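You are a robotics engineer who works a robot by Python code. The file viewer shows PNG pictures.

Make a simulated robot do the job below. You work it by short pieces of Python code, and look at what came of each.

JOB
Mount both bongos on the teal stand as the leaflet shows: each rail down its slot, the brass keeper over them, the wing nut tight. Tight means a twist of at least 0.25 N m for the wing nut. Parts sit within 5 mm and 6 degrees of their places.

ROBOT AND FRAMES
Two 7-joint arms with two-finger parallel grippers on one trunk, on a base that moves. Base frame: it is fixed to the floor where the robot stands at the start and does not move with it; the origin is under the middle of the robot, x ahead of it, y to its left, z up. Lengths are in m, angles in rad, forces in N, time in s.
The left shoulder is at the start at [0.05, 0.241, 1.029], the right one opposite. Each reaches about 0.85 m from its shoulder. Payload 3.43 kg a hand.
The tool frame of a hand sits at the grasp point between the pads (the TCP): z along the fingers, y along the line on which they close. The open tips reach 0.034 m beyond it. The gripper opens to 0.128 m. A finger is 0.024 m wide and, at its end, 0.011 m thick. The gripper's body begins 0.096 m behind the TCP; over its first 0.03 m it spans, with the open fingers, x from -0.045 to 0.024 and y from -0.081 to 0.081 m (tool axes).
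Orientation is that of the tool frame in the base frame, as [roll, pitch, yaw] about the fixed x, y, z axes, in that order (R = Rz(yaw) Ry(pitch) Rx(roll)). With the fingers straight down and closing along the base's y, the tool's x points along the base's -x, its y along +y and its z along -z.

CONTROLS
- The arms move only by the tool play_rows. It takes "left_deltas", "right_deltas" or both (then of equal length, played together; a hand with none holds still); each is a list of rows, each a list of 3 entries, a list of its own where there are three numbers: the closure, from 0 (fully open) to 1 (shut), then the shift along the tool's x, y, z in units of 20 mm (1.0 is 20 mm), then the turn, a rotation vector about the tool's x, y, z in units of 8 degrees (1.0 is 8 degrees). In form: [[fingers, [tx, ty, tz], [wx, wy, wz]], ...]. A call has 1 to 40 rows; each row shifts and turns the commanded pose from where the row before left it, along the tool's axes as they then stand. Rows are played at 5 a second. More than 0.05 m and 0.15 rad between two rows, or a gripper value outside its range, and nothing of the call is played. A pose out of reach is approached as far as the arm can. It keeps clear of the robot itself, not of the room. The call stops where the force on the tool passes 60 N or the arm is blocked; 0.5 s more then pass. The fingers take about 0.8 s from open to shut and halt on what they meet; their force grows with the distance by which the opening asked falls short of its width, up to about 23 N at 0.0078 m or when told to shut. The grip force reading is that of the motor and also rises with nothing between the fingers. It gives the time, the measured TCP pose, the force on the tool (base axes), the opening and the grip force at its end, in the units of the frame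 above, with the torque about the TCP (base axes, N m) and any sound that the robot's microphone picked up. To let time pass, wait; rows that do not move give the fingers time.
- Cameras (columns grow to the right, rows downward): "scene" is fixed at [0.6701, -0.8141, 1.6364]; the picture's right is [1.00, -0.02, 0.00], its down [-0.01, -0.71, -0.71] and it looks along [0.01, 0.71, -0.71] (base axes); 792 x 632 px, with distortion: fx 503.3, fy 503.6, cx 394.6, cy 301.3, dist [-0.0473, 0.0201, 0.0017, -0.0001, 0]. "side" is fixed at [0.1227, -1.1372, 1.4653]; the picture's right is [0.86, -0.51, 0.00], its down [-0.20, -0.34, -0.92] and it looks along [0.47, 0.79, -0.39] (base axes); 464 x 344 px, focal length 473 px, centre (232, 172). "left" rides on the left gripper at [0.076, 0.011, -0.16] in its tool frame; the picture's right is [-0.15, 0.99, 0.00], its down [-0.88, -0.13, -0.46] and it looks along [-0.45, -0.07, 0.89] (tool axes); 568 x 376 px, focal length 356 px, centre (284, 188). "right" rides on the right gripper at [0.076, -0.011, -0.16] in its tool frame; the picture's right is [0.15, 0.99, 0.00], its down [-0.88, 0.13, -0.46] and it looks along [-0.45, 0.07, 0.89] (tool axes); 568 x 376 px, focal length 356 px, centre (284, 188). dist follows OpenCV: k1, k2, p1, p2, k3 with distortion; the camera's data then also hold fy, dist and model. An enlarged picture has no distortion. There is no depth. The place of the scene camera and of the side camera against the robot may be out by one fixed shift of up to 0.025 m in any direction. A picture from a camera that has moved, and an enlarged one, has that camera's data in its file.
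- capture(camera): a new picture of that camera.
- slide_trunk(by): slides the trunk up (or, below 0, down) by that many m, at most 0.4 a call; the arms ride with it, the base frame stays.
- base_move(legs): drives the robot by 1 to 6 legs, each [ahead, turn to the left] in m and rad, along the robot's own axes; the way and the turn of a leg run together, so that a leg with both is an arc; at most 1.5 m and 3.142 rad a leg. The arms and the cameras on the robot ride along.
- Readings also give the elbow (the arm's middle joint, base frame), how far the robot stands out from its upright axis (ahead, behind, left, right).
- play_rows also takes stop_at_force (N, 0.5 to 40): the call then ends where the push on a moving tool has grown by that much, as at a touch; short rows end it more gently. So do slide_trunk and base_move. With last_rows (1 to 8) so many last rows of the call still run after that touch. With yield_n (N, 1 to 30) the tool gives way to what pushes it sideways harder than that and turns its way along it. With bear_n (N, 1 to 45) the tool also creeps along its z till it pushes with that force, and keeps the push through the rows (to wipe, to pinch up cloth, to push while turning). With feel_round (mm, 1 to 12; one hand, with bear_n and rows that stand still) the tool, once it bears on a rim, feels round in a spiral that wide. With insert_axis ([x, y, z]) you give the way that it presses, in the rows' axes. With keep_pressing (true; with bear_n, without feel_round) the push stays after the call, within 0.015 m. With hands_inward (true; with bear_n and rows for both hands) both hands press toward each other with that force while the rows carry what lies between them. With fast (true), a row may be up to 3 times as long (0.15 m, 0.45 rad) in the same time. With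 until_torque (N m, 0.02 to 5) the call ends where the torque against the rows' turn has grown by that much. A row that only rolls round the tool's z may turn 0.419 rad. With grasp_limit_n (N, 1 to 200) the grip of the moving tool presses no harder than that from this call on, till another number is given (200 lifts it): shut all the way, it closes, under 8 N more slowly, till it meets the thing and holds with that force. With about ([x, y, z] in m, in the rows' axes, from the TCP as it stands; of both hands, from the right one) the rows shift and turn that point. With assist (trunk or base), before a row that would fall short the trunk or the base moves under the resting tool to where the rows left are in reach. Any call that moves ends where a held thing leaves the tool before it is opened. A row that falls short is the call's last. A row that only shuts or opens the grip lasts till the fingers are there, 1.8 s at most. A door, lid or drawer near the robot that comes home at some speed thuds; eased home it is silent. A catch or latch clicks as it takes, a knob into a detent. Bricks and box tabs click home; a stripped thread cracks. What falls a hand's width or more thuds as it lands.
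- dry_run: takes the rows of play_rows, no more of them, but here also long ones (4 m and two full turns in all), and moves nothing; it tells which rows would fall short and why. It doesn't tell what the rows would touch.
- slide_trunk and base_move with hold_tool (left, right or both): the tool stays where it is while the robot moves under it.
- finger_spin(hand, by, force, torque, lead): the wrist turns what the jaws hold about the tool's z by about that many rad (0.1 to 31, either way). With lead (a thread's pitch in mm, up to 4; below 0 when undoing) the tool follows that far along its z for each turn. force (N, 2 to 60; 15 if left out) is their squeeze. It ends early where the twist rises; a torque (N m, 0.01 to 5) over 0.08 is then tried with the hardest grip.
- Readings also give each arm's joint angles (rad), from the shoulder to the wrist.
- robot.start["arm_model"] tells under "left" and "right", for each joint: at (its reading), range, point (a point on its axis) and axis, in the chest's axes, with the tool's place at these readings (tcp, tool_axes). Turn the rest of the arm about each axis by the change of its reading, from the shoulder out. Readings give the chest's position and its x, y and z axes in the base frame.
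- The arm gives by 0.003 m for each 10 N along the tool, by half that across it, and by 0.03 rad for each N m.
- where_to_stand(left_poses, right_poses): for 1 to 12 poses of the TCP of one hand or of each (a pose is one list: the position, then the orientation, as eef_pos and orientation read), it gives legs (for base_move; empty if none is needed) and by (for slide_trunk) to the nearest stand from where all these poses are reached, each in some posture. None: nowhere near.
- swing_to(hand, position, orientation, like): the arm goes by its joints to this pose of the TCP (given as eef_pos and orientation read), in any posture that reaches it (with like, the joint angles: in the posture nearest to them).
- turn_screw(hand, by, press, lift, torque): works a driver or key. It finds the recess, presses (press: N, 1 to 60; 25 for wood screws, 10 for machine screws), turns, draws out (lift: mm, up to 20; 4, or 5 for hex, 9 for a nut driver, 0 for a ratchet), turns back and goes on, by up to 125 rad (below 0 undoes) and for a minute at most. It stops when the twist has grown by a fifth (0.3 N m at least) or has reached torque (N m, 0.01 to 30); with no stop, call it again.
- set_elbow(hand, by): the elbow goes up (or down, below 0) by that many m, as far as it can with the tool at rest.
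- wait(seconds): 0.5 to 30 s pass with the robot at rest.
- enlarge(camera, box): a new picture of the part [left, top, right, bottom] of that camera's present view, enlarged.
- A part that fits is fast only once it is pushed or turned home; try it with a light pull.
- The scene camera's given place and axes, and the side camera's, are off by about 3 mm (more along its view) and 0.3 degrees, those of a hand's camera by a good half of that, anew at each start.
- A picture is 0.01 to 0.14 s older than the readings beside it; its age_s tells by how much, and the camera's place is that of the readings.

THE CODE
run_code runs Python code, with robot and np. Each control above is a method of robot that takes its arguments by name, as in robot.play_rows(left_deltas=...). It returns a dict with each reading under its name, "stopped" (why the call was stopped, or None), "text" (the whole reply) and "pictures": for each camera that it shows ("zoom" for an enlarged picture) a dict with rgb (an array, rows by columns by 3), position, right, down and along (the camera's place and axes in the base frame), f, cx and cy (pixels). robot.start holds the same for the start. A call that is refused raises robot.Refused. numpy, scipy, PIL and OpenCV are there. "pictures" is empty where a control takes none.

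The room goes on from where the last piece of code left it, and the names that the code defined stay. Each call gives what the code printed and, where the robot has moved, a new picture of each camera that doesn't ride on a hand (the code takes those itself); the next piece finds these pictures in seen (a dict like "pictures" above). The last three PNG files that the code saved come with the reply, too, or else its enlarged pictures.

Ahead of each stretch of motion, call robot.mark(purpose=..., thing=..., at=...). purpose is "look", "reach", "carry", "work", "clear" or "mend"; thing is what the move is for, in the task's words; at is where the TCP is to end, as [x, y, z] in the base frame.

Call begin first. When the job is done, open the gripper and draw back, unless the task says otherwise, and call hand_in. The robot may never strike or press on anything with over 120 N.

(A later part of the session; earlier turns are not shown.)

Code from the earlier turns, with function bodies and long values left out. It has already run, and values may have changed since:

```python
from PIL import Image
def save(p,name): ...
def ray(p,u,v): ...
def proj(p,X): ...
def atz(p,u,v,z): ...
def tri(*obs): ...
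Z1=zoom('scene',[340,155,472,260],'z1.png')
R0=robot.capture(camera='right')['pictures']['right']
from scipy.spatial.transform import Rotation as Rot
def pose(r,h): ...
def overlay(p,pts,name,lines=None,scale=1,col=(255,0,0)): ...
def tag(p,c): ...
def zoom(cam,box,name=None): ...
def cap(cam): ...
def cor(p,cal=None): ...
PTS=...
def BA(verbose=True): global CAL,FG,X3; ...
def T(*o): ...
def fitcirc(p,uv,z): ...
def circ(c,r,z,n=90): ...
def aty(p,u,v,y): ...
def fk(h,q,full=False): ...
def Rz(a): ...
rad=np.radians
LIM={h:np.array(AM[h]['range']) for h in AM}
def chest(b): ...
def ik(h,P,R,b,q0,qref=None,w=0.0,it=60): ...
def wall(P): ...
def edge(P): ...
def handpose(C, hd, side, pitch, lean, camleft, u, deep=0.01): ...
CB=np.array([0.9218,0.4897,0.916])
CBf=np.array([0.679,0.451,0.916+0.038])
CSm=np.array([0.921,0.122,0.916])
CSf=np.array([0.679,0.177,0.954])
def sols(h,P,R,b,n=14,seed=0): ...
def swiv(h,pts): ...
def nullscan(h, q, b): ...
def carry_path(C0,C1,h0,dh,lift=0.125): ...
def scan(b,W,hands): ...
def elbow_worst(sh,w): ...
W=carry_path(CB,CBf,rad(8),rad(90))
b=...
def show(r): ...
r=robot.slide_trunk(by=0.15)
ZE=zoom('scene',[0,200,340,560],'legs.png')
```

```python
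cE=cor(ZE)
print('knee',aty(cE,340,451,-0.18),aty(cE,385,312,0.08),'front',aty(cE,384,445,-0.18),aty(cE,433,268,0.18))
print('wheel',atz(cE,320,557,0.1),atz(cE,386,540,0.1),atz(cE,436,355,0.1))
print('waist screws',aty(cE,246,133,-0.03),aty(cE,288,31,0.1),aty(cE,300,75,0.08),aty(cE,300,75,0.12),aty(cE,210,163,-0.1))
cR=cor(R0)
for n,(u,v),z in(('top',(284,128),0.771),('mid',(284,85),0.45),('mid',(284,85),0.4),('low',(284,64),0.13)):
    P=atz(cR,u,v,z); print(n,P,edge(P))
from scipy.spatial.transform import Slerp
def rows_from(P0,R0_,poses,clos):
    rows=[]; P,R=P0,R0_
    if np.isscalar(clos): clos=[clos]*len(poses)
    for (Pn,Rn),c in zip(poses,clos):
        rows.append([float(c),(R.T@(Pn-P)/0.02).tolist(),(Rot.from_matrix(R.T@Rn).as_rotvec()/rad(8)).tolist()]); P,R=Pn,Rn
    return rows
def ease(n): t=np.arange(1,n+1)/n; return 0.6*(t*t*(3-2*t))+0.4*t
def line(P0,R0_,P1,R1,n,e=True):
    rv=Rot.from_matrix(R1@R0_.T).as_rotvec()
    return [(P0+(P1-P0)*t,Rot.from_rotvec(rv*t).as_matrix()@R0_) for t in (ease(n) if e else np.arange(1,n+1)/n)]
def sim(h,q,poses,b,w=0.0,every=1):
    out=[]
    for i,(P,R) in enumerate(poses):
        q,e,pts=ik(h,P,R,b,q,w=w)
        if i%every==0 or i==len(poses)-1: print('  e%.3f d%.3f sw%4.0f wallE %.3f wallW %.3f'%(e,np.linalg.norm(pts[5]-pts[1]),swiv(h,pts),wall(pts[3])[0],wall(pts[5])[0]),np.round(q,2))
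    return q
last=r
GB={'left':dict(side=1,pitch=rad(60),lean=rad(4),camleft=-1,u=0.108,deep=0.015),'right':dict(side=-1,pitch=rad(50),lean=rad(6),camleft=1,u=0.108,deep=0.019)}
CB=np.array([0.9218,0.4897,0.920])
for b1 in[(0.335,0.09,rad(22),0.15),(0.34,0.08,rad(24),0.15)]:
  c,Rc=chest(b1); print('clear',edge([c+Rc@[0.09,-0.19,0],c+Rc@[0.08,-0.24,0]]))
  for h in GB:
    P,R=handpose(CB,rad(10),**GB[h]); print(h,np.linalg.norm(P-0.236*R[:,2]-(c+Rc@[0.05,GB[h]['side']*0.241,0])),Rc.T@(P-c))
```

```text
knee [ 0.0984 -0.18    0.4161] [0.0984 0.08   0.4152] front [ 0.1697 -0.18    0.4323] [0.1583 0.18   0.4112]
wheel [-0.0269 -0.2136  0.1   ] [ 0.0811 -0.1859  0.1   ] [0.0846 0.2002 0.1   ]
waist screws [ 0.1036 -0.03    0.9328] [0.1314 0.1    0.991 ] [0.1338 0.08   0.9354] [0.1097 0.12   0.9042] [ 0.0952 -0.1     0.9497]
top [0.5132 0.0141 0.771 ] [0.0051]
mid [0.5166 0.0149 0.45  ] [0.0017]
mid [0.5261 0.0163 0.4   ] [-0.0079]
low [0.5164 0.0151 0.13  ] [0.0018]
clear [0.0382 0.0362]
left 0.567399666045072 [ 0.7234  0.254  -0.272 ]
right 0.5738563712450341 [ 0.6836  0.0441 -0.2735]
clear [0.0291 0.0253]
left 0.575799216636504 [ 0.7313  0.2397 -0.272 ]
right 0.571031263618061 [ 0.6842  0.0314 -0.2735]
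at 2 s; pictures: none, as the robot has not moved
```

```python
GB={'left':dict(side=1,pitch=rad(51),lean=rad(3),camleft=-1,u=0.108,deep=0.018),'right':dict(side=-1,pitch=rad(43),lean=rad(3),camleft=1,u=0.108,deep=0.021)}
b1=(0.275,0.11,rad(22),0.147); b0=(0.0,0.0,0.0,0.147); c1,Rc1=chest(b1); c0,_=chest(b0)
H0=rad(10)
from scipy.interpolate import CubicSpline, PchipInterpolator
def big_path(n,lift=0.14,end=(0.679,0.462)):
    z=CB[2]
    K=np.array([[CB[0],CB[1],z,0],[CB[0]-0.002,CB[1]-0.004,z+0.04,0.0],[0.895,0.455,z+0.105,0.22],[0.825,0.44,z+lift,0.55],[0.745,0.458,z+lift,0.85],[end[0],end[1],z+lift,1.0]])
    s=np.r_[0,np.cumsum(np.linalg.norm(np.diff(K*[1,1,1,0.15],axis=0),axis=1))]; f=PchipInterpolator(s/s[-1],K)
    return [(k[:3],H0+rad(90)*k[3]) for k in f(ease(n))]
TR={}
for h,off in(('left',[-0.03,-0.05,0.15]),('right',[-0.03,-0.06,0.15])):
    P,R=handpose(CB,H0,**GB[h]); Pt=Rc1.T@(P-c1)+off+c0; Rt=Rc1.T@R; TR[h]=(Pt,Rt)
    Ps,Rs=pose(last,h); print(h,Pt)
    q=sim(h,np.array(last[h+'_joint angles']),line(Ps,Rs,Pt,Rt,16),b0,every=4,w=0.3)
    Pw=Rc1@(Pt-c0)+c1
    sc=nullscan(h,q,b1); print('  swivel range',sc[0][0],sc[-1][0])
    if h=='left': q=min(sc,key=lambda s:abs(s[0]-45))[1]
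    q=sim(h,q,line(Pw,R,P,R,6),b1,every=2,w=0.3)
    q=sim(h,q,[handpose(C,hd,**GB[h]) for C,hd in big_path(24)],b1,every=2,w=0.3)
    q=sim(h,q,[handpose(np.array([0.679,0.451,z]),H0+rad(90),**GB[h]) for z in(1.03,1.0,0.958)],b1,w=0.3)
rw={h:rows_from(*pose(last,h),line(*pose(last,h),*TR[h],16),0.62) for h in TR}
print(robot.dry_run(left_deltas=rw['left'],right_deltas=rw['right']))
```

```text
left [0.7453 0.1623 1.056 ]
  e0.000 d0.553 sw  13 wallE 0.240 wallW 0.402 [ 2.25  0.49 -1.83  1.01 -1.09  1.92 -2.56]
  e0.000 d0.552 sw  22 wallE 0.242 wallW 0.396 [ 2.24  0.48 -2.02  1.02 -0.95  1.61 -2.31]
  e0.000 d0.546 sw  25 wallE 0.244 wallW 0.404 [ 2.13  0.48 -2.07  1.06 -1.    1.22 -1.89]
  e0.000 d0.549 sw  32 wallE 0.270 wallW 0.433 [ 2.03  0.4  -2.17  1.04 -1.09  0.86 -1.43]
  e0.000 d0.557 sw  36 wallE 0.293 wallW 0.453 [ 1.97  0.32 -2.22  0.98 -1.15  0.73 -1.19]
  swivel range 55.29686262956296 -79.60128172707127
  e0.000 d0.558 sw  40 wallE 0.108 wallW 0.153 [ 1.96  0.31 -2.3   0.97 -1.08  0.67 -1.22]
  e0.000 d0.567 sw  35 wallE 0.098 wallW 0.131 [ 1.81  0.33 -2.23  0.89 -1.16  0.62 -1.27]
  e0.000 d0.583 sw  33 wallE 0.102 wallW 0.110 [ 1.65  0.31 -2.18  0.74 -1.13  0.57 -1.4 ]
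  e0.000 d0.589 sw  32 wallE 0.106 wallW 0.104 [ 1.6   0.3  -2.15  0.68 -1.11  0.57 -1.46]
  e0.000 d0.587 sw  32 wallE 0.105 wallW 0.104 [ 1.62  0.31 -2.15  0.69 -1.11  0.58 -1.45]
  e0.000 d0.583 sw  32 wallE 0.100 wallW 0.106 [ 1.67  0.32 -2.17  0.74 -1.12  0.6  -1.42]
  e0.000 d0.572 sw  35 wallE 0.094 wallW 0.115 [ 1.76  0.35 -2.22  0.85 -1.16  0.6  -1.29]
  e0.000 d0.538 sw  37 wallE 0.085 wallW 0.150 [ 1.91  0.39 -2.27  1.12 -1.46  0.65 -0.79]
  e0.000 d0.501 sw  35 wallE 0.080 wallW 0.194 [ 2.01  0.42 -2.25  1.35 -1.7   0.83 -0.33]
  e0.000 d0.463 sw  36 wallE 0.082 wallW 0.238 [ 2.11  0.42 -2.23  1.56 -1.78  1.06  0.03]
  e0.000 d0.431 sw  38 wallE 0.094 wallW 0.279 [ 2.18  0.39 -2.21  1.71 -1.74  1.27  0.34]
  e0.000 d0.413 sw  40 wallE 0.106 wallW 0.308 [ 2.22  0.35 -2.21  1.79 -1.65  1.42  0.6 ]
  e0.000 d0.400 sw  41 wallE 0.113 wallW 0.324 [ 2.24  0.32 -2.2   1.85 -1.55  1.53  0.8 ]
  e0.000 d0.389 sw  42 wallE 0.118 wallW 0.336 [ 2.26  0.31 -2.19  1.89 -1.46  1.6   0.96]
  e0.000 d0.377 sw  42 wallE 0.120 wallW 0.343 [ 2.28  0.31 -2.18  1.94 -1.39  1.64  1.09]
  e0.000 d0.367 sw  42 wallE 0.121 wallW 0.347 [ 2.29  0.31 -2.17  1.98 -1.34  1.66  1.17]
  e0.000 d0.363 sw  43 wallE 0.121 wallW 0.348 [ 2.3   0.31 -2.17  2.   -1.32  1.66  1.2 ]
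  e0.000 d0.362 sw  43 wallE 0.132 wallW 0.359 [ 2.24  0.25 -2.19  2.01 -1.34  1.62  1.28]
  e0.000 d0.361 sw  43 wallE 0.136 wallW 0.359 [ 2.18  0.23 -2.22  2.01 -1.4   1.58  1.33]
  e0.000 d0.364 sw  41 wallE 0.138 wallW 0.359 [ 2.07  0.21 -2.25  2.   -1.48  1.55  1.39]
right [ 0.7047 -0.0583  1.0557]
  e0.000 d0.545 sw  15 wallE 0.851 wallW 0.633 [ 2.18  0.07 -1.52  1.07 -1.07  1.9  -1.99]
  e0.000 d0.517 sw  23 wallE 0.892 wallW 0.674 [ 2.21  0.21 -1.74  1.25 -1.09  1.53 -1.66]
  e0.000 d0.493 sw  29 wallE 0.911 wallW 0.695 [ 2.17  0.27 -1.93  1.4  -1.36  1.15 -1.04]
  e0.000 d0.507 sw  38 wallE 0.880 wallW 0.685 [ 2.09  0.15 -2.13  1.32 -1.66  0.97 -0.34]
  e0.000 d0.529 sw  42 wallE 0.853 wallW 0.674 [ 2.01  0.05 -2.2   1.18 -1.77  0.97 -0.06]
  swivel range 66.07376560539231 -40.931747787469874
  e0.000 d0.534 sw  42 wallE 0.644 wallW 0.395 [ 1.98  0.03 -2.21  1.15 -1.79  0.95 -0.04]
  e0.000 d0.555 sw  40 wallE 0.613 wallW 0.369 [ 1.82 -0.07 -2.22  1.   -1.86  0.92 -0.01]
  e0.000 d0.582 sw  35 wallE 0.580 wallW 0.344 [ 1.63 -0.18 -2.19  0.75 -1.94  0.89 -0.05]
  e0.000 d0.591 sw  32 wallE 0.569 wallW 0.337 [ 1.56 -0.22 -2.16  0.65 -1.97  0.88 -0.09]
  e0.000 d0.590 sw  30 wallE 0.573 wallW 0.337 [ 1.57 -0.2  -2.12  0.67 -2.    0.9  -0.1 ]
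  e0.000 d0.584 sw  27 wallE 0.583 wallW 0.339 [ 1.6  -0.16 -2.05  0.73 -2.03  0.95 -0.11]
  e0.000 d0.574 sw  25 wallE 0.600 wallW 0.348 [ 1.65 -0.1  -2.    0.83 -2.04  0.98 -0.13]
  e0.000 d0.557 sw  24 wallE 0.637 wallW 0.382 [ 1.72  0.03 -1.97  0.98 -2.01  0.9  -0.26]
  e0.000 d0.548 sw  21 wallE 0.669 wallW 0.416 [ 1.75  0.13 -1.92  1.05 -1.91  0.79 -0.53]
  e0.000 d0.546 sw  17 wallE 0.690 wallW 0.438 [ 1.75  0.2  -1.85  1.06 -1.74  0.72 -0.89]
  e0.000 d0.551 sw  10 wallE 0.695 wallW 0.447 [ 1.71  0.22 -1.73  1.03 -1.53  0.72 -1.3 ]
  e0.000 d0.565 sw   3 wallE 0.676 wallW 0.436 [ 1.65  0.16 -1.61  0.92 -1.36  0.78 -1.68]
  e0.000 d0.582 sw  -3 wallE 0.643 wallW 0.413 [ 1.6   0.05 -1.51  0.76 -1.24  0.88 -1.99]
  e0.000 d0.589 sw  -6 wallE 0.621 wallW 0.393 [ 1.59 -0.02 -1.45  0.67 -1.18  0.96 -2.16]
  e0.000 d0.591 sw  -7 wallE 0.609 wallW 0.377 [ 1.58 -0.07 -1.43  0.65 -1.16  1.01 -2.24]
  e0.000 d0.589 sw  -8 wallE 0.604 wallW 0.366 [ 1.58 -0.08 -1.42  0.67 -1.14  1.02 -2.27]
  e0.000 d0.588 sw  -8 wallE 0.603 wallW 0.363 [ 1.58 -0.09 -1.43  0.68 -1.14  1.03 -2.28]
  e0.000 d0.580 sw  -8 wallE 0.621 wallW 0.373 [ 1.52 -0.02 -1.45  0.78 -1.16  0.97 -2.27]
  e0.000 d0.580 sw  -8 wallE 0.620 wallW 0.373 [ 1.47 -0.03 -1.46  0.77 -1.17  0.94 -2.3 ]
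  e0.000 d0.584 sw  -9 wallE 0.616 wallW 0.373 [ 1.4  -0.04 -1.47  0.73 -1.18  0.9  -2.37]
{'stopped': None, 'text': 'every row is in reach', 'every row is in reach': '', 'pictures': {}}
at 2 s; pictures: scene, side
```

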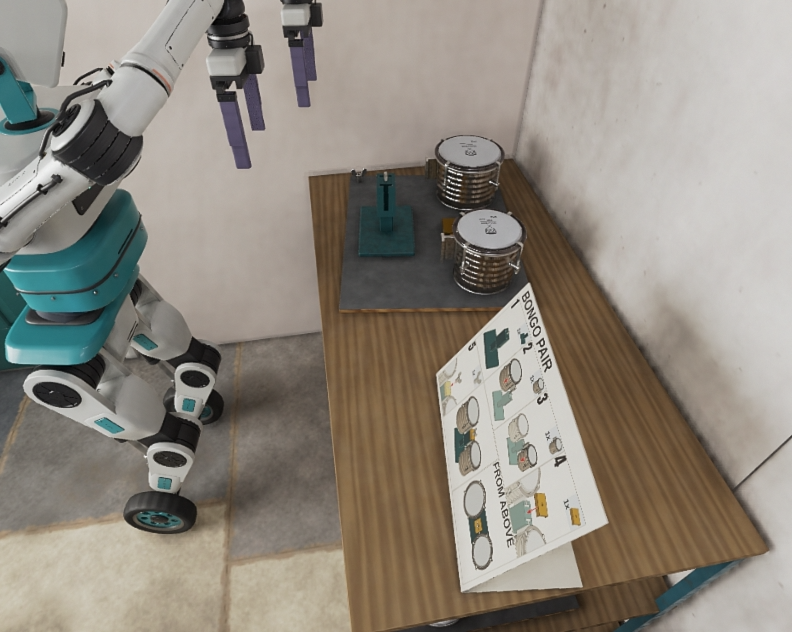

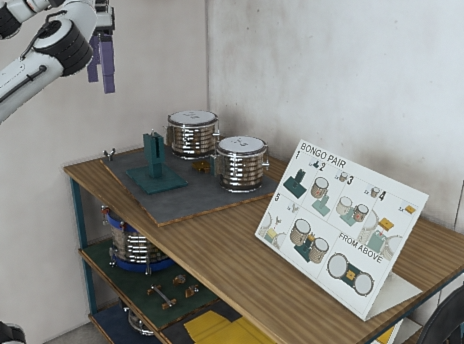

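```python
def cl(w): return 1-w/0.128
WB={'left':0.050,'right':0.045}
rw={h:rows_from(*pose(last,h),line(*pose(last,h),*TR[h],16),list(np.minimum(1,np.arange(1,17)/8)*cl(WB[h]))) for h in TR}
robot.mark(purpose='reach',thing='large bongo',at=[0.914,0.598,0.906])
last=robot.play_rows(left_deltas=rw['left'],right_deltas=rw['right']); print(last['text'])
def bnow(r):
    c=r['chest position']; ax=np.array(r['chest axes']); return (c[0],c[1],np.arctan2(ax[0][1],ax[0][0]),c[2]-1.029)
def armpts(r,h):
    c,Rc=chest(bnow(r)); P,R,pts,ax=fk(h,np.array(r[h+'_joint angles']),True); return (Rc@pts.T).T+c
def err(r,h,P,R):
    p,rr=pose(r,h); return np.round((p-P)*1000,1),np.round(np.degrees(Rot.from_matrix(rr@R.T).as_rotvec()),2)
for h in TR: print(h,err(last,h,*TR[h]),swiv(h,armpts(last,h)))
```

```text
Traceback (most recent call last):
  File "code21", line 6, in <module>
    last=robot.play_rows(left_deltas=rw['left'],right_deltas=rw['right']); print(last['text'])
Refused: row 7 steps farther than a row can; nothing moved
at 2 s; pictures: scene, side
```

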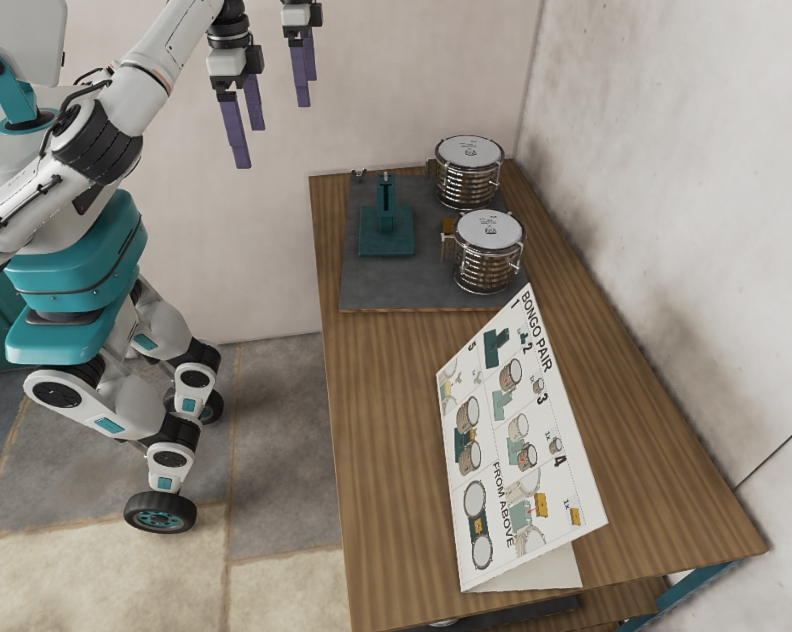

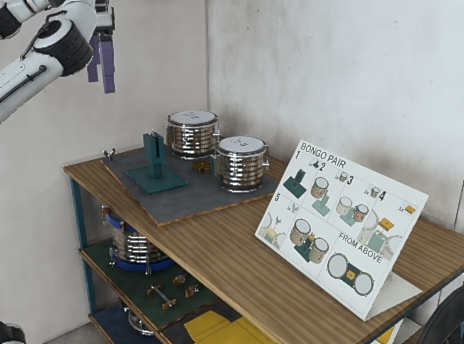

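```python
N=20
rw={h:rows_from(*pose(last,h),line(*pose(last,h),*TR[h],N),list(np.minimum(1,np.arange(1,N+1)/8)*cl(WB[h]))) for h in TR}
last=robot.play_rows(left_deltas=rw['left'],right_deltas=rw['right']); print(last['text'])
def bnow(r):
    c=r['chest position']; ax=np.array(r['chest axes']); return (c[0],c[1],np.arctan2(ax[0][1],ax[0][0]),c[2]-1.029)
def armpts(r,h):
    c,Rc=chest(bnow(r)); P,R,pts,ax=fk(h,np.array(r[h+'_joint angles']),True); return (Rc@pts.T).T+c
def err(r,h,P,R):
    p,rr=pose(r,h); return np.round((p-P)*1000,1),np.round(np.degrees(Rot.from_matrix(rr@R.T).as_rotvec()),2)
for h in TR: print(h,err(last,h,*TR[h]),swiv(h,armpts(last,h)))
```

```text
time: 6.9
left_eef_pos: [0.7457, 0.1621, 1.0557]
left_orientation: [-2.467, -0.059, -1.782]
left_force: [0.1, 0.4, 0.3]
left_wrist_torque: [0.0, 0.0, -0.01]
left_gripper_width: 0.0501
left_grip_force: 0.1
left_joint angles: [1.813, 0.394, -1.855, 0.976, -1.491, 0.892, -1.141]
left_elbow: [0.3351, 0.3408, 1.2453]
right_eef_pos: [0.703, -0.0572, 1.0548]
right_orientation: [2.323, -0.053, 1.358]
right_force: [-0.1, 0.5, 0.4]
right_wrist_torque: [0.0, 0.01, 0.03]
right_gripper_width: 0.0453
right_grip_force: 0.2
right_joint angles: [1.861, 0.131, -1.929, 1.18, -1.997, 1.131, -0.112]
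right_elbow: [0.3496, -0.2613, 1.2567]
left joints allow a turn about the tool's z of: [1.745, -4.189]
right joints allow a turn about the tool's z of: [3.491, -2.967]
trunk travel left (down, up): [-0.35, 0.051]
robot x, y, heading: [-0.0027, -0.0016, -0.001]
stands out: [0.796, 0.28, 0.412, 0.334]
chest position: [-0.0013, 0.0001, 1.1778]
chest axes: [[1.0, 0.0, 0.0001], [0.0, 1.0, -0.0001], [-0.0001, 0.0001, 1.0]]
left (array([ 0.4, -0.2, -0.3]), array([-0.3 ,  0.42, -0.12])) 15.46992318942436
right (array([-1.7,  1.1, -0.9]), array([ 0.06,  0.09, -0.19])) 24.108417190503772
at 7 s; pictures: scene, side
```

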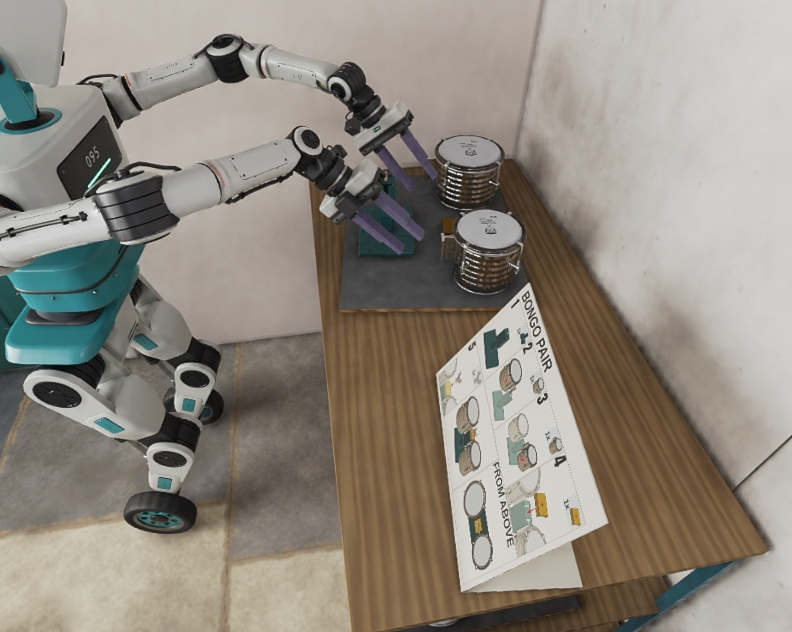

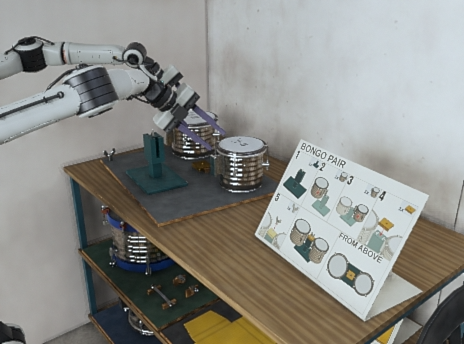

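```python
qs={'left':np.array([2.19,0.497,-1.679,1.014,-1.19,2.007,-2.566]),'right':np.array([2.107,0.038,-1.36,1.044,-1.183,2.007,-1.99])}
def track(h,q,poses,b,g=None,gain=0.0,sub=2):
    c,Rc=chest(b); lo,hi=LIM[h].T; out=[]
    for P,R in poses:
        for s in range(sub):
            q,e,pts=ik(h,P,R,b,q)
            if g is not None:
                p,r_,pp,ax=fk(h,q,True); J=np.r_[np.cross(ax,p-pp).T,0.3*ax.T]; n=np.linalg.svd(J)[2][-1]
                q=np.clip(q+gain*n*(n@g(q)),lo,hi)
        q,e,pts=ik(h,P,R,b,q); out.append((q,e,pts))
    return out
for h in qs:
    P,R=fk(h,qs[h]); P=P+c0; pl_=line(P,R,*TR[h],20); mid=LIM[h].mean(1); rg=np.ptp(LIM[h],axis=1)
    print(h,'real',last[h+'_joint angles'])
    for name,g,gain in(('minnorm',None,0),('mid .01',lambda q:mid-q,0.01),('mid .03',lambda q:mid-q,0.03),('mid .2',lambda q:mid-q,0.2),('start .1',lambda q:qs[h]-q,0.1)):
        o=track(h,qs[h],pl_,b0,g,gain)[-1]; print('  ',name,np.round(o[0],2),round(swiv(h,o[2])))
L1=cap('left'); R1=cap('right'); Image.fromarray(np.vstack([L1['rgb'],R1['rgb']])).save('hands.png')
ZF=zoom('scene',[290,50,470,270],'a.png')
```

```text
left real [1.813, 0.394, -1.855, 0.976, -1.491, 0.892, -1.141]
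   minnorm [ 1.8   0.4  -1.83  0.98 -1.52  0.9  -1.13] 14
   mid .01 [ 1.73  0.41 -1.67  0.98 -1.65  0.98 -1.13] 5
   mid .03 [ 1.67  0.41 -1.53  0.98 -1.76  1.03 -1.14] -1
   mid .2 [ 1.67  0.41 -1.53  0.98 -1.76  1.04 -1.14] -2
   start .1 [ 1.78  0.4  -1.77  0.98 -1.57  0.93 -1.13] 11
right real [1.861, 0.131, -1.929, 1.18, -1.997, 1.131, -0.112]
   minnorm [ 1.76  0.16 -1.75  1.18 -2.13  1.22 -0.17] 13
   mid .01 [ 1.76  0.16 -1.74  1.18 -2.14  1.23 -0.18] 12
   mid .03 [ 1.75  0.16 -1.74  1.18 -2.14  1.23 -0.18] 12
   mid .2 [ 1.76  0.16 -1.74  1.18 -2.14  1.23 -0.18] 13
   start .1 [ 1.65  0.17 -1.56  1.18 -2.28  1.32 -0.24] 1
at 7 s; pictures: hands.png, a.png
```

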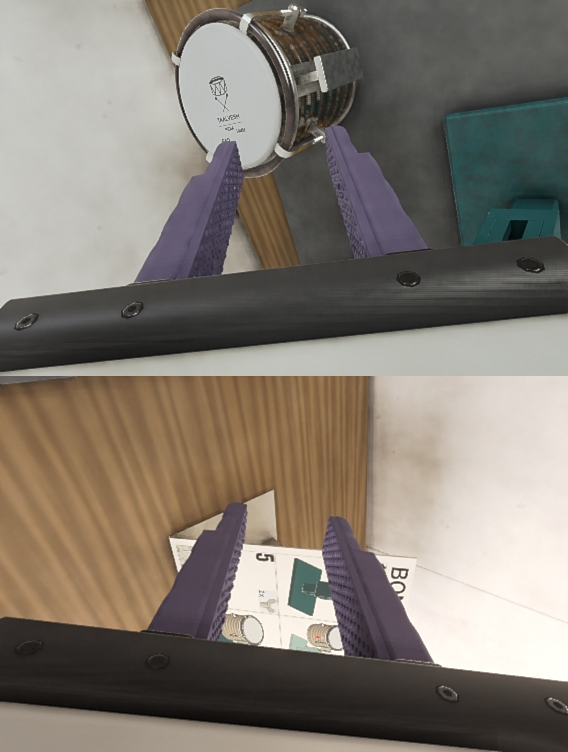

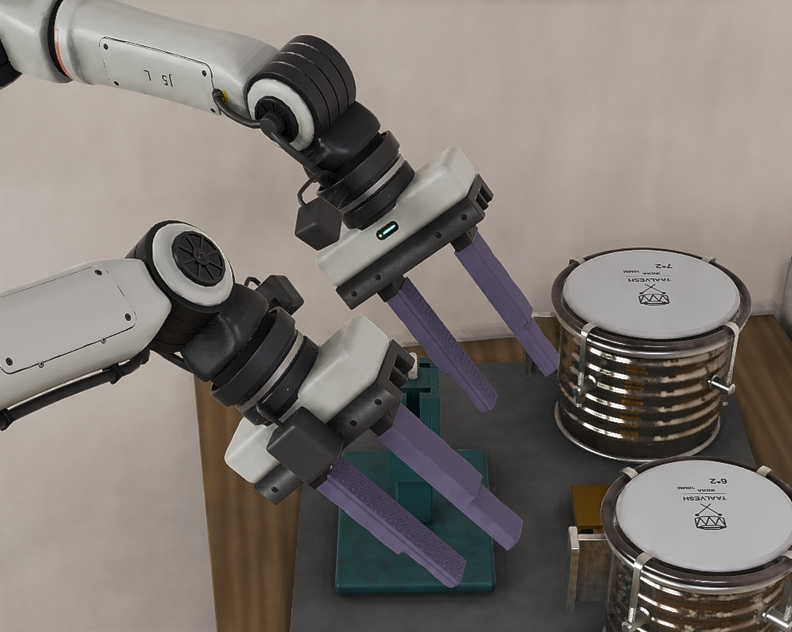

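```python
LZ5=zoom('left',[170,0,380,140]); LZ6=zoom('left',[448,170,568,250])
Image.fromarray(np.vstack([np.array(overlay(LZ5,None,None,scale=2)),np.array(overlay(LZ6,None,None,scale=2))])).save('a.png')
def big_path(n,lift=0.14,end=(0.679,0.462),C=None):
    C=CB if C is None else C; z=C[2]
    K=np.array([[C[0],C[1],z,0],[C[0]-0.002,C[1]-0.006,z+0.04,0.0],[0.915,0.43,z+0.10,0.13],[0.885,0.395,z+lift-0.01,0.42],[0.82,0.41,z+lift,0.72],[0.745,0.45,z+lift,0.92],[end[0],end[1],z+lift,1.0]])
    s=np.r_[0,np.cumsum(np.linalg.norm(np.diff(K*[1,1,1,0.2],axis=0),axis=1))]; f=PchipInterpolator(s/s[-1],K)
    return [(k[:3],H0+rad(90)*k[3]) for k in f(ease(n))]
def rep(h,o,every=2):
    for i,(q,e,pts) in enumerate(o):
        if i%every==0 or i==len(o)-1: print('  e%.3f d%.3f sw%4.0f wallE %.3f wallW %.3f'%(e,np.linalg.norm(pts[5]-pts[1]),swiv(h,pts),wall(pts[3])[0],wall(pts[5])[0]),np.round(q,2))
for h in('left','right'):
    q=np.array(last[h+'_joint angles']); sc=nullscan(h,q,b1)
    if h=='left':
        print([(round(s[0]),round(s[2][3][2]-armpts(last,h)[3][2],3)) for s in sc[::3]])
        q=min(sc,key=lambda s:abs(s[0]-52))[1]
    P,R=handpose(CB,H0,**GB[h]); Pw=Rc1@(TR[h][0]-c0)+c1
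    ps=line(Pw,R,P,R,6)+[handpose(C,hd,**GB[h]) for C,hd in big_path(26)]+[handpose(np.array([0.679,0.451,z]),H0+rad(90),**GB[h]) for z in(1.03,1.0,0.958)]
    print(h); rep(h,track(h,q,ps,b1))
```

```text
[(54, np.float64(0.066)), (49, np.float64(0.059)), (43, np.float64(0.05)), (37, np.float64(0.04)), (31, np.float64(0.028)), (24, np.float64(0.016)), (18, np.float64(0.003)), (13, np.float64(-0.006)), (7, np.float64(-0.021)), (0, np.float64(-0.035)), (-7, np.float64(-0.05)), (-14, np.float64(-0.064)), (-20, np.float64(-0.079)), (-27, np.float64(-0.092)), (-34, np.float64(-0.105)), (-42, np.float64(-0.118)), (-49, np.float64(-0.129)), (-56, np.float64(-0.138)), (-63, np.float64(-0.146)), (-71, np.float64(-0.153)), (-78, np.float64(-0.157))]
left
  e0.000 d0.558 sw  53 wallE 0.128 wallW 0.153 [ 2.04  0.23 -2.52  0.97 -0.79  0.59 -1.33]
  e0.000 d0.567 sw  51 wallE 0.120 wallW 0.131 [ 1.9   0.25 -2.51  0.89 -0.79  0.52 -1.4 ]
  e0.000 d0.583 sw  48 wallE 0.117 wallW 0.110 [ 1.73  0.25 -2.45  0.74 -0.78  0.49 -1.52]
  e0.000 d0.587 sw  47 wallE 0.117 wallW 0.104 [ 1.69  0.25 -2.43  0.7  -0.77  0.5  -1.56]
  e0.000 d0.582 sw  48 wallE 0.115 wallW 0.107 [ 1.76  0.26 -2.45  0.75 -0.77  0.52 -1.52]
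  e0.000 d0.572 sw  51 wallE 0.117 wallW 0.121 [ 1.85  0.25 -2.51  0.85 -0.79  0.51 -1.41]
  e0.000 d0.548 sw  55 wallE 0.128 wallW 0.161 [ 1.99  0.22 -2.56  1.05 -1.01  0.49 -1.02]
  e0.000 d0.521 sw  57 wallE 0.143 wallW 0.210 [ 2.11  0.18 -2.56  1.23 -1.28  0.57 -0.53]
  e0.000 d0.488 sw  62 wallE 0.176 wallW 0.276 [ 2.25  0.09 -2.57  1.42 -1.41  0.75 -0.02]
  e0.000 d0.468 sw  67 wallE 0.208 wallW 0.322 [ 2.34 -0.   -2.56  1.53 -1.35  0.92  0.29]
  e0.000 d0.452 sw  70 wallE 0.230 wallW 0.351 [ 2.42 -0.06 -2.55  1.61 -1.24  1.06  0.51]
  e0.000 d0.438 sw  73 wallE 0.240 wallW 0.363 [ 2.46 -0.09 -2.54  1.67 -1.14  1.15  0.67]
  e0.000 d0.424 sw  74 wallE 0.240 wallW 0.359 [ 2.5  -0.08 -2.55  1.74 -1.08  1.19  0.78]
  e0.000 d0.406 sw  75 wallE 0.238 wallW 0.354 [ 2.55 -0.07 -2.56  1.82 -1.04  1.21  0.86]
  e0.000 d0.387 sw  75 wallE 0.237 wallW 0.351 [ 2.59 -0.06 -2.55  1.9  -1.    1.21  0.93]
  e0.000 d0.370 sw  76 wallE 0.236 wallW 0.349 [ 2.63 -0.04 -2.55  1.97 -0.98  1.21  0.98]
  e0.000 d0.362 sw  77 wallE 0.249 wallW 0.359 [ 2.58 -0.1  -2.55  2.01 -0.99  1.15  1.08]
  e0.000 d0.364 sw  71 wallE 0.241 wallW 0.359 [ 2.35 -0.11 -2.57  2.   -1.18  1.12  1.29]
right
  e0.000 d0.534 sw  24 wallE 0.663 wallW 0.395 [ 1.83  0.11 -1.94  1.15 -2.01  1.11 -0.1 ]
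  e0.000 d0.555 sw  24 wallE 0.629 wallW 0.369 [ 1.71 -0.   -1.98  1.   -2.07  1.04 -0.07]
  e0.000 d0.582 sw  24 wallE 0.589 wallW 0.344 [ 1.56 -0.14 -2.01  0.75 -2.1   0.95 -0.09]
  e0.000 d0.589 sw  23 wallE 0.578 wallW 0.337 [ 1.53 -0.18 -2.01  0.67 -2.09  0.94 -0.12]
  e0.000 d0.582 sw  23 wallE 0.588 wallW 0.340 [ 1.59 -0.14 -2.    0.75 -2.08  0.97 -0.11]
  e0.000 d0.570 sw  24 wallE 0.608 wallW 0.354 [ 1.66 -0.07 -1.98  0.87 -2.07  1.   -0.11]
  e0.000 d0.548 sw  24 wallE 0.652 wallW 0.394 [ 1.73  0.07 -1.97  1.05 -2.05  0.95 -0.19]
  e0.000 d0.534 sw  22 wallE 0.693 wallW 0.438 [ 1.77  0.21 -1.94  1.15 -1.99  0.85 -0.38]
  e0.000 d0.534 sw  17 wallE 0.727 wallW 0.484 [ 1.76  0.32 -1.87  1.15 -1.77  0.71 -0.84]
  e0.000 d0.552 sw  10 wallE 0.724 wallW 0.495 [ 1.7   0.31 -1.74  1.02 -1.47  0.71 -1.41]
  e0.000 d0.571 sw   2 wallE 0.697 wallW 0.482 [ 1.63  0.23 -1.59  0.86 -1.28  0.82 -1.84]
  e0.000 d0.586 sw  -4 wallE 0.663 wallW 0.456 [ 1.6   0.12 -1.5   0.71 -1.18  0.92 -2.1 ]
  e0.000 d0.600 sw  -7 wallE 0.618 wallW 0.420 [ 1.59 -0.03 -1.44  0.52 -1.12  1.02 -2.29]
  e0.000 d0.603 sw  -8 wallE 0.596 wallW 0.394 [ 1.59 -0.11 -1.42  0.46 -1.1   1.06 -2.37]
  e0.000 d0.598 sw  -8 wallE 0.596 wallW 0.377 [ 1.58 -0.11 -1.43  0.54 -1.1   1.05 -2.35]
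  e0.000 d0.592 sw  -7 wallE 0.601 wallW 0.366 [ 1.58 -0.09 -1.44  0.64 -1.11  1.03 -2.3 ]
  e0.000 d0.580 sw  -7 wallE 0.621 wallW 0.373 [ 1.53 -0.02 -1.47  0.78 -1.14  0.97 -2.27]
  e0.000 d0.584 sw  -8 wallE 0.616 wallW 0.373 [ 1.4  -0.04 -1.49  0.73 -1.16  0.89 -2.37]
at 7 s; pictures: a.png
```

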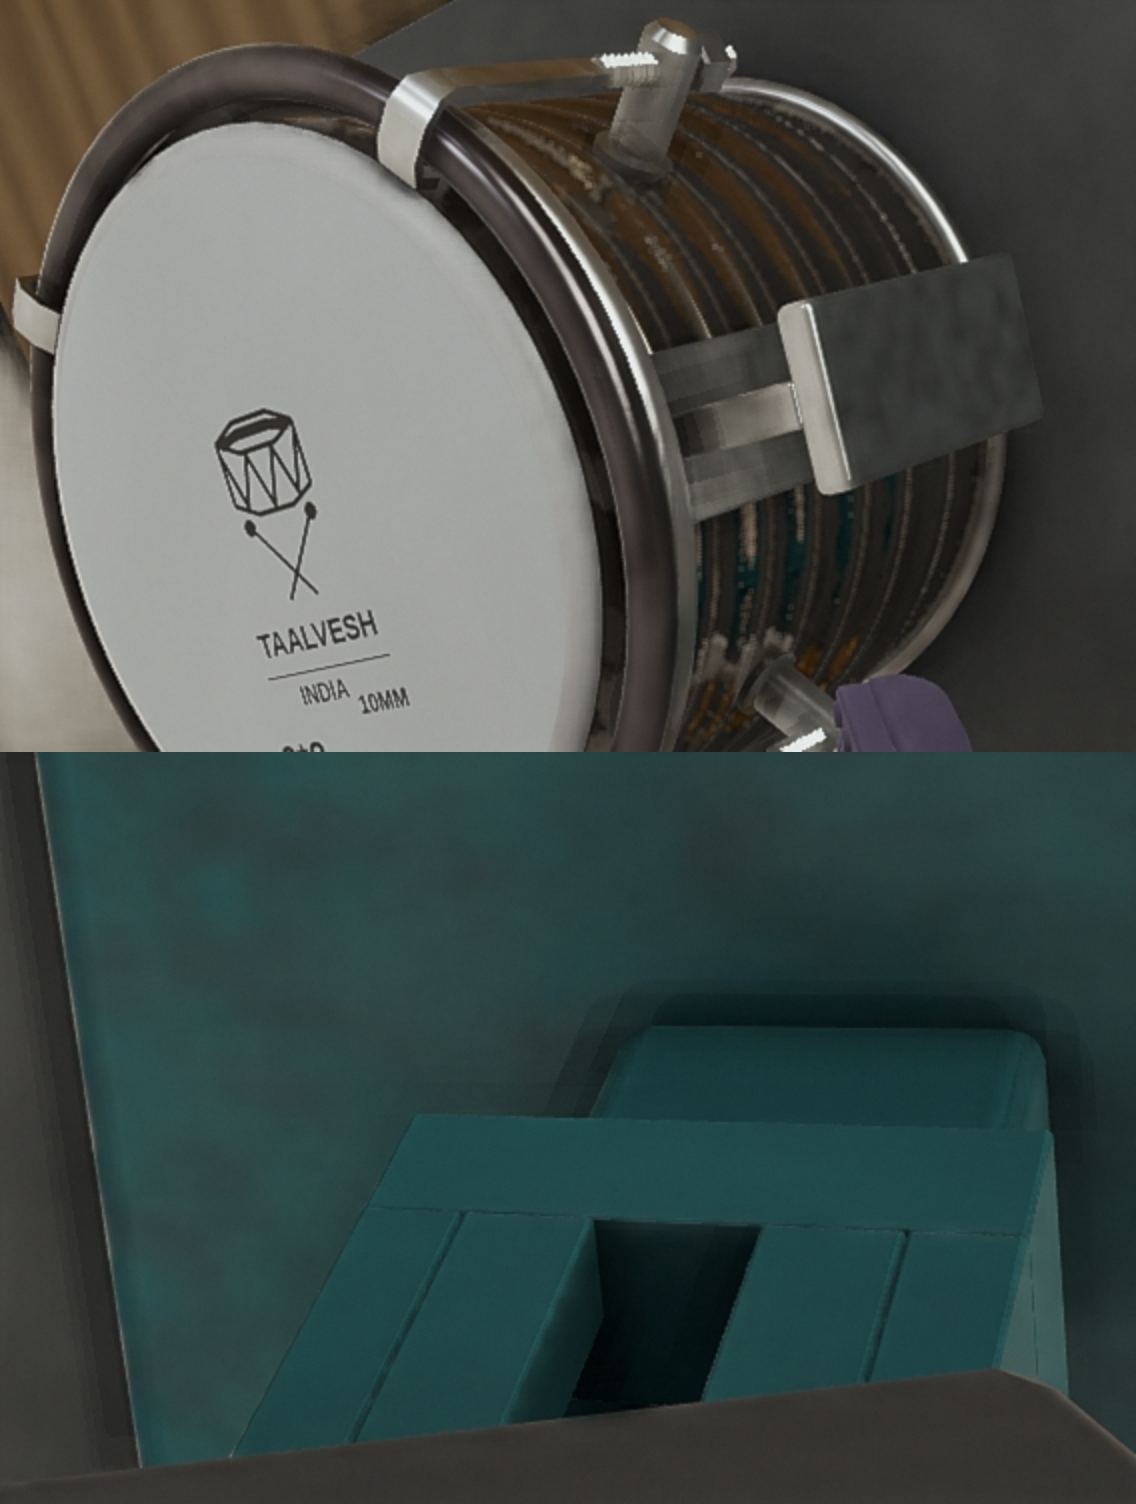

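```python
HS=zoom('scene',[470,208,510,240]); HB=zoom('scene',[450,133,490,165])
Image.fromarray(np.vstack([HS['rgb'],HB['rgb']])).save('a.png')
HS2=zoom('side',[228,136,258,158]); HB2=zoom('side',[179,106,209,128])
Image.fromarray(np.vstack([np.array(overlay(HS2,None,None,scale=2)),np.array(overlay(HB2,None,None,scale=2))])).save('b.png')
```

```text
at 7 s; pictures: a.png, b.png
```

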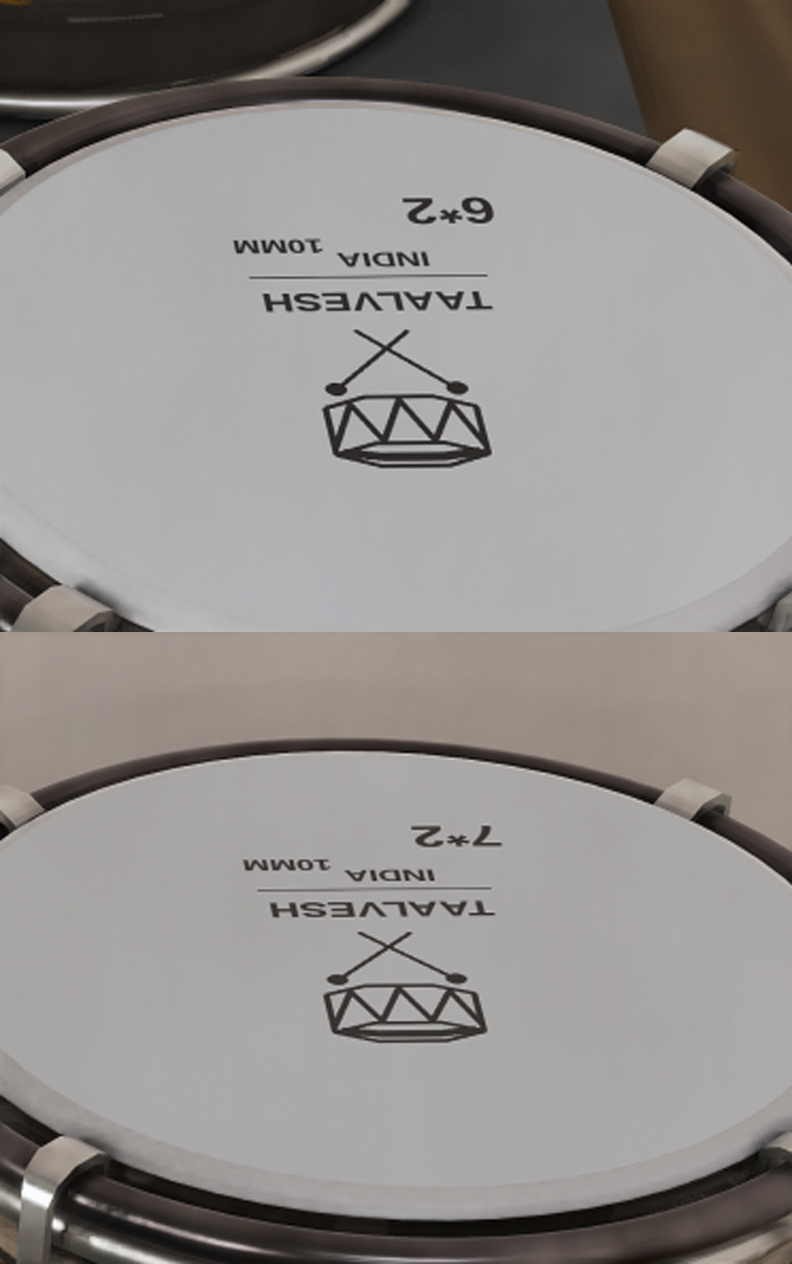

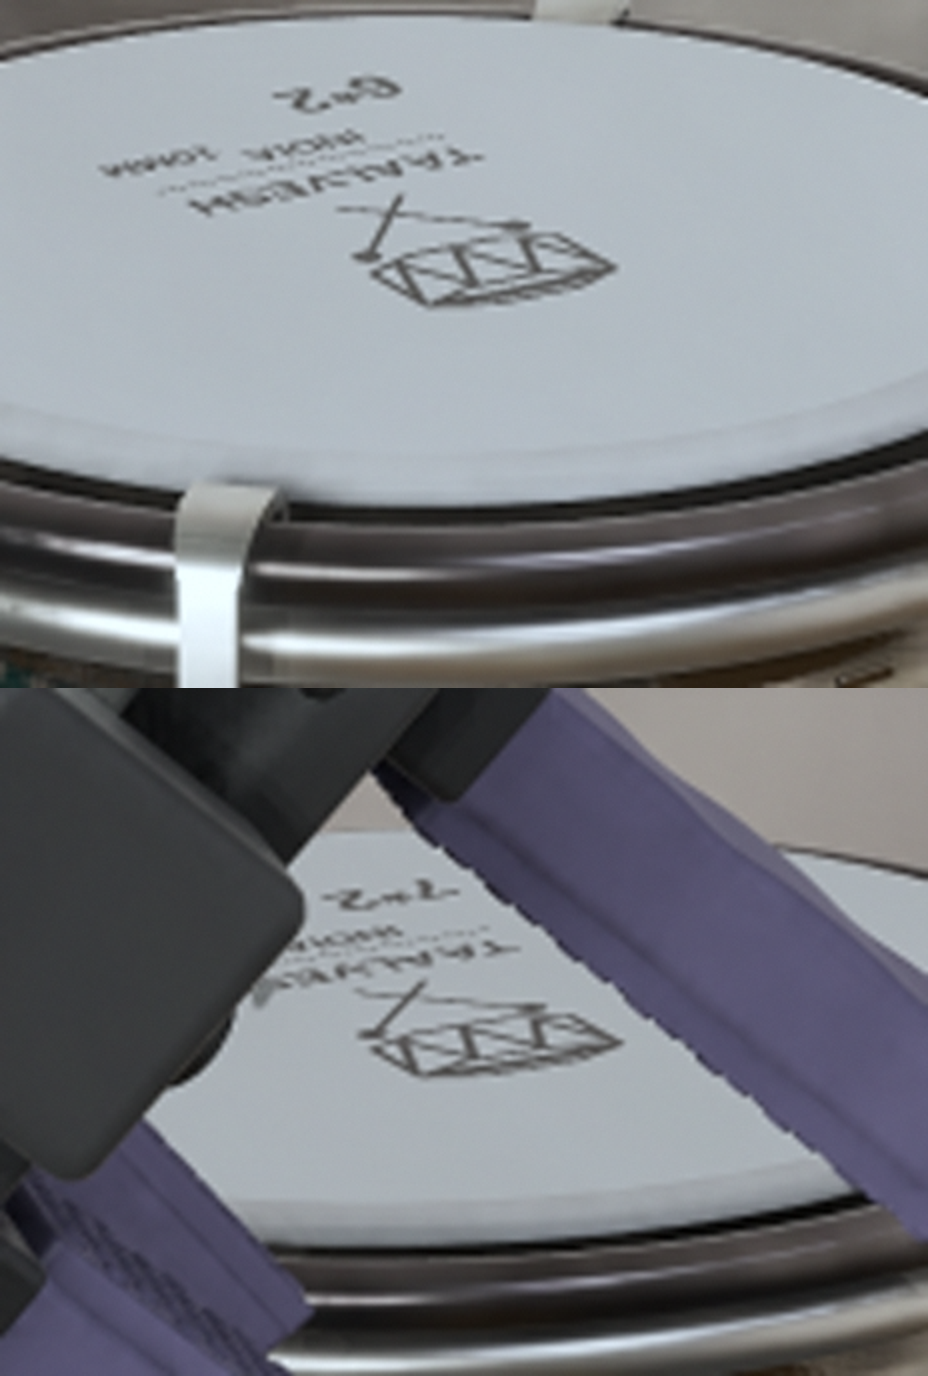

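```python
PTS.update({
 's_dot+':[(HS,457,387,1.5),(HS2,258,113.5,1.5),(LZ5,125,264,1)],
 's_dot-':[(HS,336,388.5,1.5),(HS2,183.5,128.5,1.5),(LZ5,155.3,255.5,1)],
 's_star':[(HS,450,216,2),(HS2,168,48.5,2)],
 's_line-':[(HS,249,277,2),(LZ5,194.5,327.5,1)],
 's_line+':[(HS,488,275,2),(LZ5,134,339.5,1)],
 'b_dot+':[(HB,456.5,346,1.5),(HB2,267,160,1.5)],
 'b_dot-':[(HB,337,347,1.5),(HB2,185.5,173,1.5)],
 'b_star':[(HB,460,208,2),(HB2,192.5,103.5,2)],
 'blow+-':[(Z1,331,372,1.5),(LZ6,207,181.5,1.5)]})
PTS['blow--'].append((LZ6,526,190,1.5))
BA()
r=robot.set_elbow(hand='left',by=0.05); print(r['left_joint angles'],r['left_elbow'],swiv('left',armpts(r,'left')),r['stands out'])
def drive_pred(s,legs):
    x,y,t=s
    for a,d in legs:
        if abs(d)<1e-9: x+=a*np.cos(t);y+=a*np.sin(t)
        else: x+=a/d*(np.sin(t+d)-np.sin(t)); y-=a/d*(np.cos(t+d)-np.cos(t))
        t+=d
    return np.array([x,y,t])
print(drive_pred(r['robot x, y, heading'],[[0.02,0.36],[0.2,0.024],[0.08,0]]))
last=r
```

```text
shift [ 0.0078 -0.0132  0.0058]
[[ 0.0009 -0.0004  0.0013 -0.      0.0027  0.0023]
 [-0.0002  0.0004 -0.0048 -0.0026  0.0003  0.001 ]
 [ 0.0018 -0.0009 -0.0012 -0.0028 -0.0017  0.0002]
 [-0.0011 -0.0016  0.0021  0.0032  0.0002 -0.0002]]
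finger [-0.0004  0.0005 -0.0008]
studtop [0.6792 0.3083 0.9694] +- [0.0006 0.0025 0.0018]
studbase [0.679  0.305  0.9475] +- [0.0007 0.001  0.0014]
b-- [0.6554 0.2707 0.9465] +- [0.0004 0.0003 0.0011]
b-+ [0.6555 0.3402 0.9466] +- [0.0005 0.0005 0.0012]
b+- [0.7028 0.2706 0.9468] +- [0.0006 0.0022 0.0018]
blow-- [0.6556 0.27   0.8576] +- [0.0004 0.0004 0.0014]
nut [0.5961 0.5673 0.8088] +- [0.0007 0.0018 0.0023]
mat-- [0.5639 0.0059 0.7814] +- [0.0005 0.0006 0.0015]
plate-- [0.6059 0.1984 0.7923] +- [0.0006 0.0009 0.0016]
s_dot+ [0.93   0.1146 0.9322] +- [0.001  0.0005 0.0011]
s_dot- [0.9112 0.1148 0.9321] +- [0.001  0.0005 0.0011]
s_star [0.9364 0.1615 0.9313] +- [0.0012 0.0015 0.0015]
s_line- [0.9017 0.144  0.9323] +- [0.001  0.0005 0.0011]
s_line+ [0.9397 0.1438 0.9323] +- [0.0011 0.0006 0.0012]
b_dot+ [0.9324 0.4815 0.9324] +- [0.0012 0.0023 0.0018]
b_dot- [0.9097 0.4824 0.9321] +- [0.0012 0.0022 0.0018]
b_star [0.9407 0.5401 0.9308] +- [0.0014 0.0031 0.0021]
blow+- [0.7028 0.2694 0.8589] +- [0.0006 0.0009 0.0018]
res [ 0.2  0.4 -0.8 -0.9  0.  -0.3 -0.3  0.9 -0.1  0.4  0.4 -0.4 -0.9  0.8
 -0.2 -0.1  0.2 -0.1 -0.5 -0.1 -0.1 -0.1 -0.1 -0.2  0.5  0.5  0.5  0.4
 -0.5 -0.  -0.5 -0.2 -0.1  0.5 -0.5  0.7  1.  -0.7  0.2  0.  -0.1 -0.1
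  0.2  0.3 -0.3  0.8  0.6 -0.5  0.  -0.1 -0.6  0.3  0.2  0.2 -0.5  0.5
  0.   0.4 -0.1 -0.5  0.   0.2 -0.   0.3 -0.1 -0.2 -0.1  0.1 -0.5 -0.8
  1.1  0.9  0.  -0.   0.  -0.   0.  -0.   0.  -0.   0.3  0.5 -0.6 -0.6
  0.1  0.2 -0.2 -0.2 -0.6 -1.   1.1  1.3  0.2 -0.1  0.1 -0.   0.1 -0.1
 -0.1  0.2 -0.5 -0.3  0.6 -0.3 -0.1 -0.3  0.4 -0.1  0.2 -0.1  0.3 -0.3
  0.5 -0.9 -0.5 -0.6  0.   0.2  0.2  0.1 -0.2  0.2]
[1.997, 0.295, -2.309, 0.974, -1.044, 0.691, -1.229] [0.3292, 0.3155, 1.2936] 40.59795835837671 [0.797, 0.28, 0.391, 0.334]
[0.2775 0.1043 0.383 ]
at 8 s; pictures: scene, side
```

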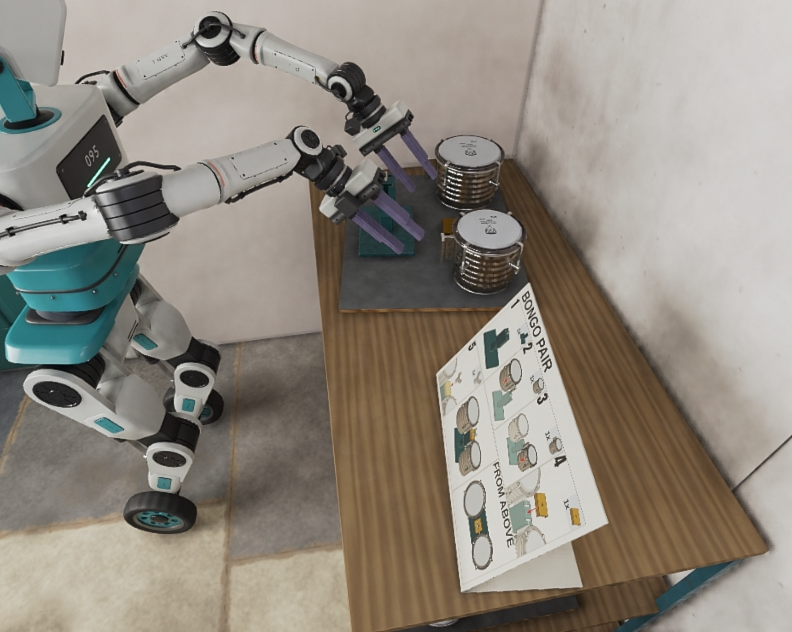

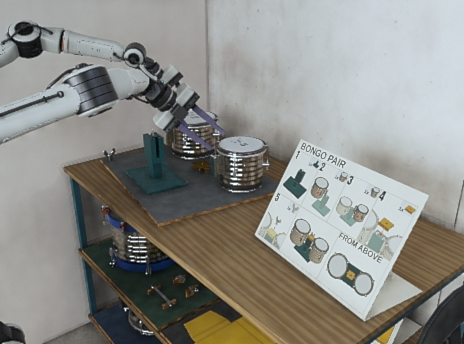

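```python
robot.mark(purpose='reach',thing='large bongo',at=[0.914,0.598,0.906])
last=robot.base_move(legs=[[0.0,0.385],[0.22,0.0]]); print(last['text'])
L2=cap('left'); R2=cap('right'); Image.fromarray(np.vstack([L2['rgb'],R2['rgb']])).save('hands.png')
ZE=zoom('scene',[100,280,400,560],'legs.png')
for h in('left','right'): print(h,wall(armpts(last,h)))
```

```text
time: 11.3
left_eef_pos: [0.8327, 0.5128, 1.0561]
left_orientation: [-2.466, -0.056, -1.395]
left_force: [-0.6, 0.7, -0.8]
left_wrist_torque: [-0.02, -0.01, 0.0]
left_gripper_width: 0.0501
left_grip_force: 0.0
left_joint angles: [1.995, 0.295, -2.306, 0.97, -1.045, 0.695, -1.229]
left_elbow: [0.388, 0.501, 1.2897]
right_eef_pos: [0.8767, 0.2944, 1.0561]
right_orientation: [2.323, -0.051, 1.749]
right_force: [-0.3, -0.4, 0.8]
right_wrist_torque: [0.01, -0.01, -0.02]
right_gripper_width: 0.0453
right_grip_force: 0.1
right_joint angles: [1.859, 0.133, -1.929, 1.183, -2.0, 1.129, -0.112]
right_elbow: [0.6246, -0.0314, 1.2608]
trunk travel left (down, up): [-0.35, 0.051]
robot x, y, heading: [0.1998, 0.0808, 0.383]
stands out: [0.797, 0.28, 0.39, 0.335]
chest position: [0.2011, 0.0824, 1.1782]
chest axes: [[0.9263, 0.3768, -0.0004], [-0.3768, 0.9263, 0.0], [0.0004, 0.0002, 1.0]]
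left [0.3293 0.2667 0.2213 0.1271 0.1318 0.173  0.1744]
right [0.6729 0.7355 0.7267 0.6871 0.6043 0.4169 0.4139]
at 11 s; pictures: scene, side, hands.png, legs.png
```

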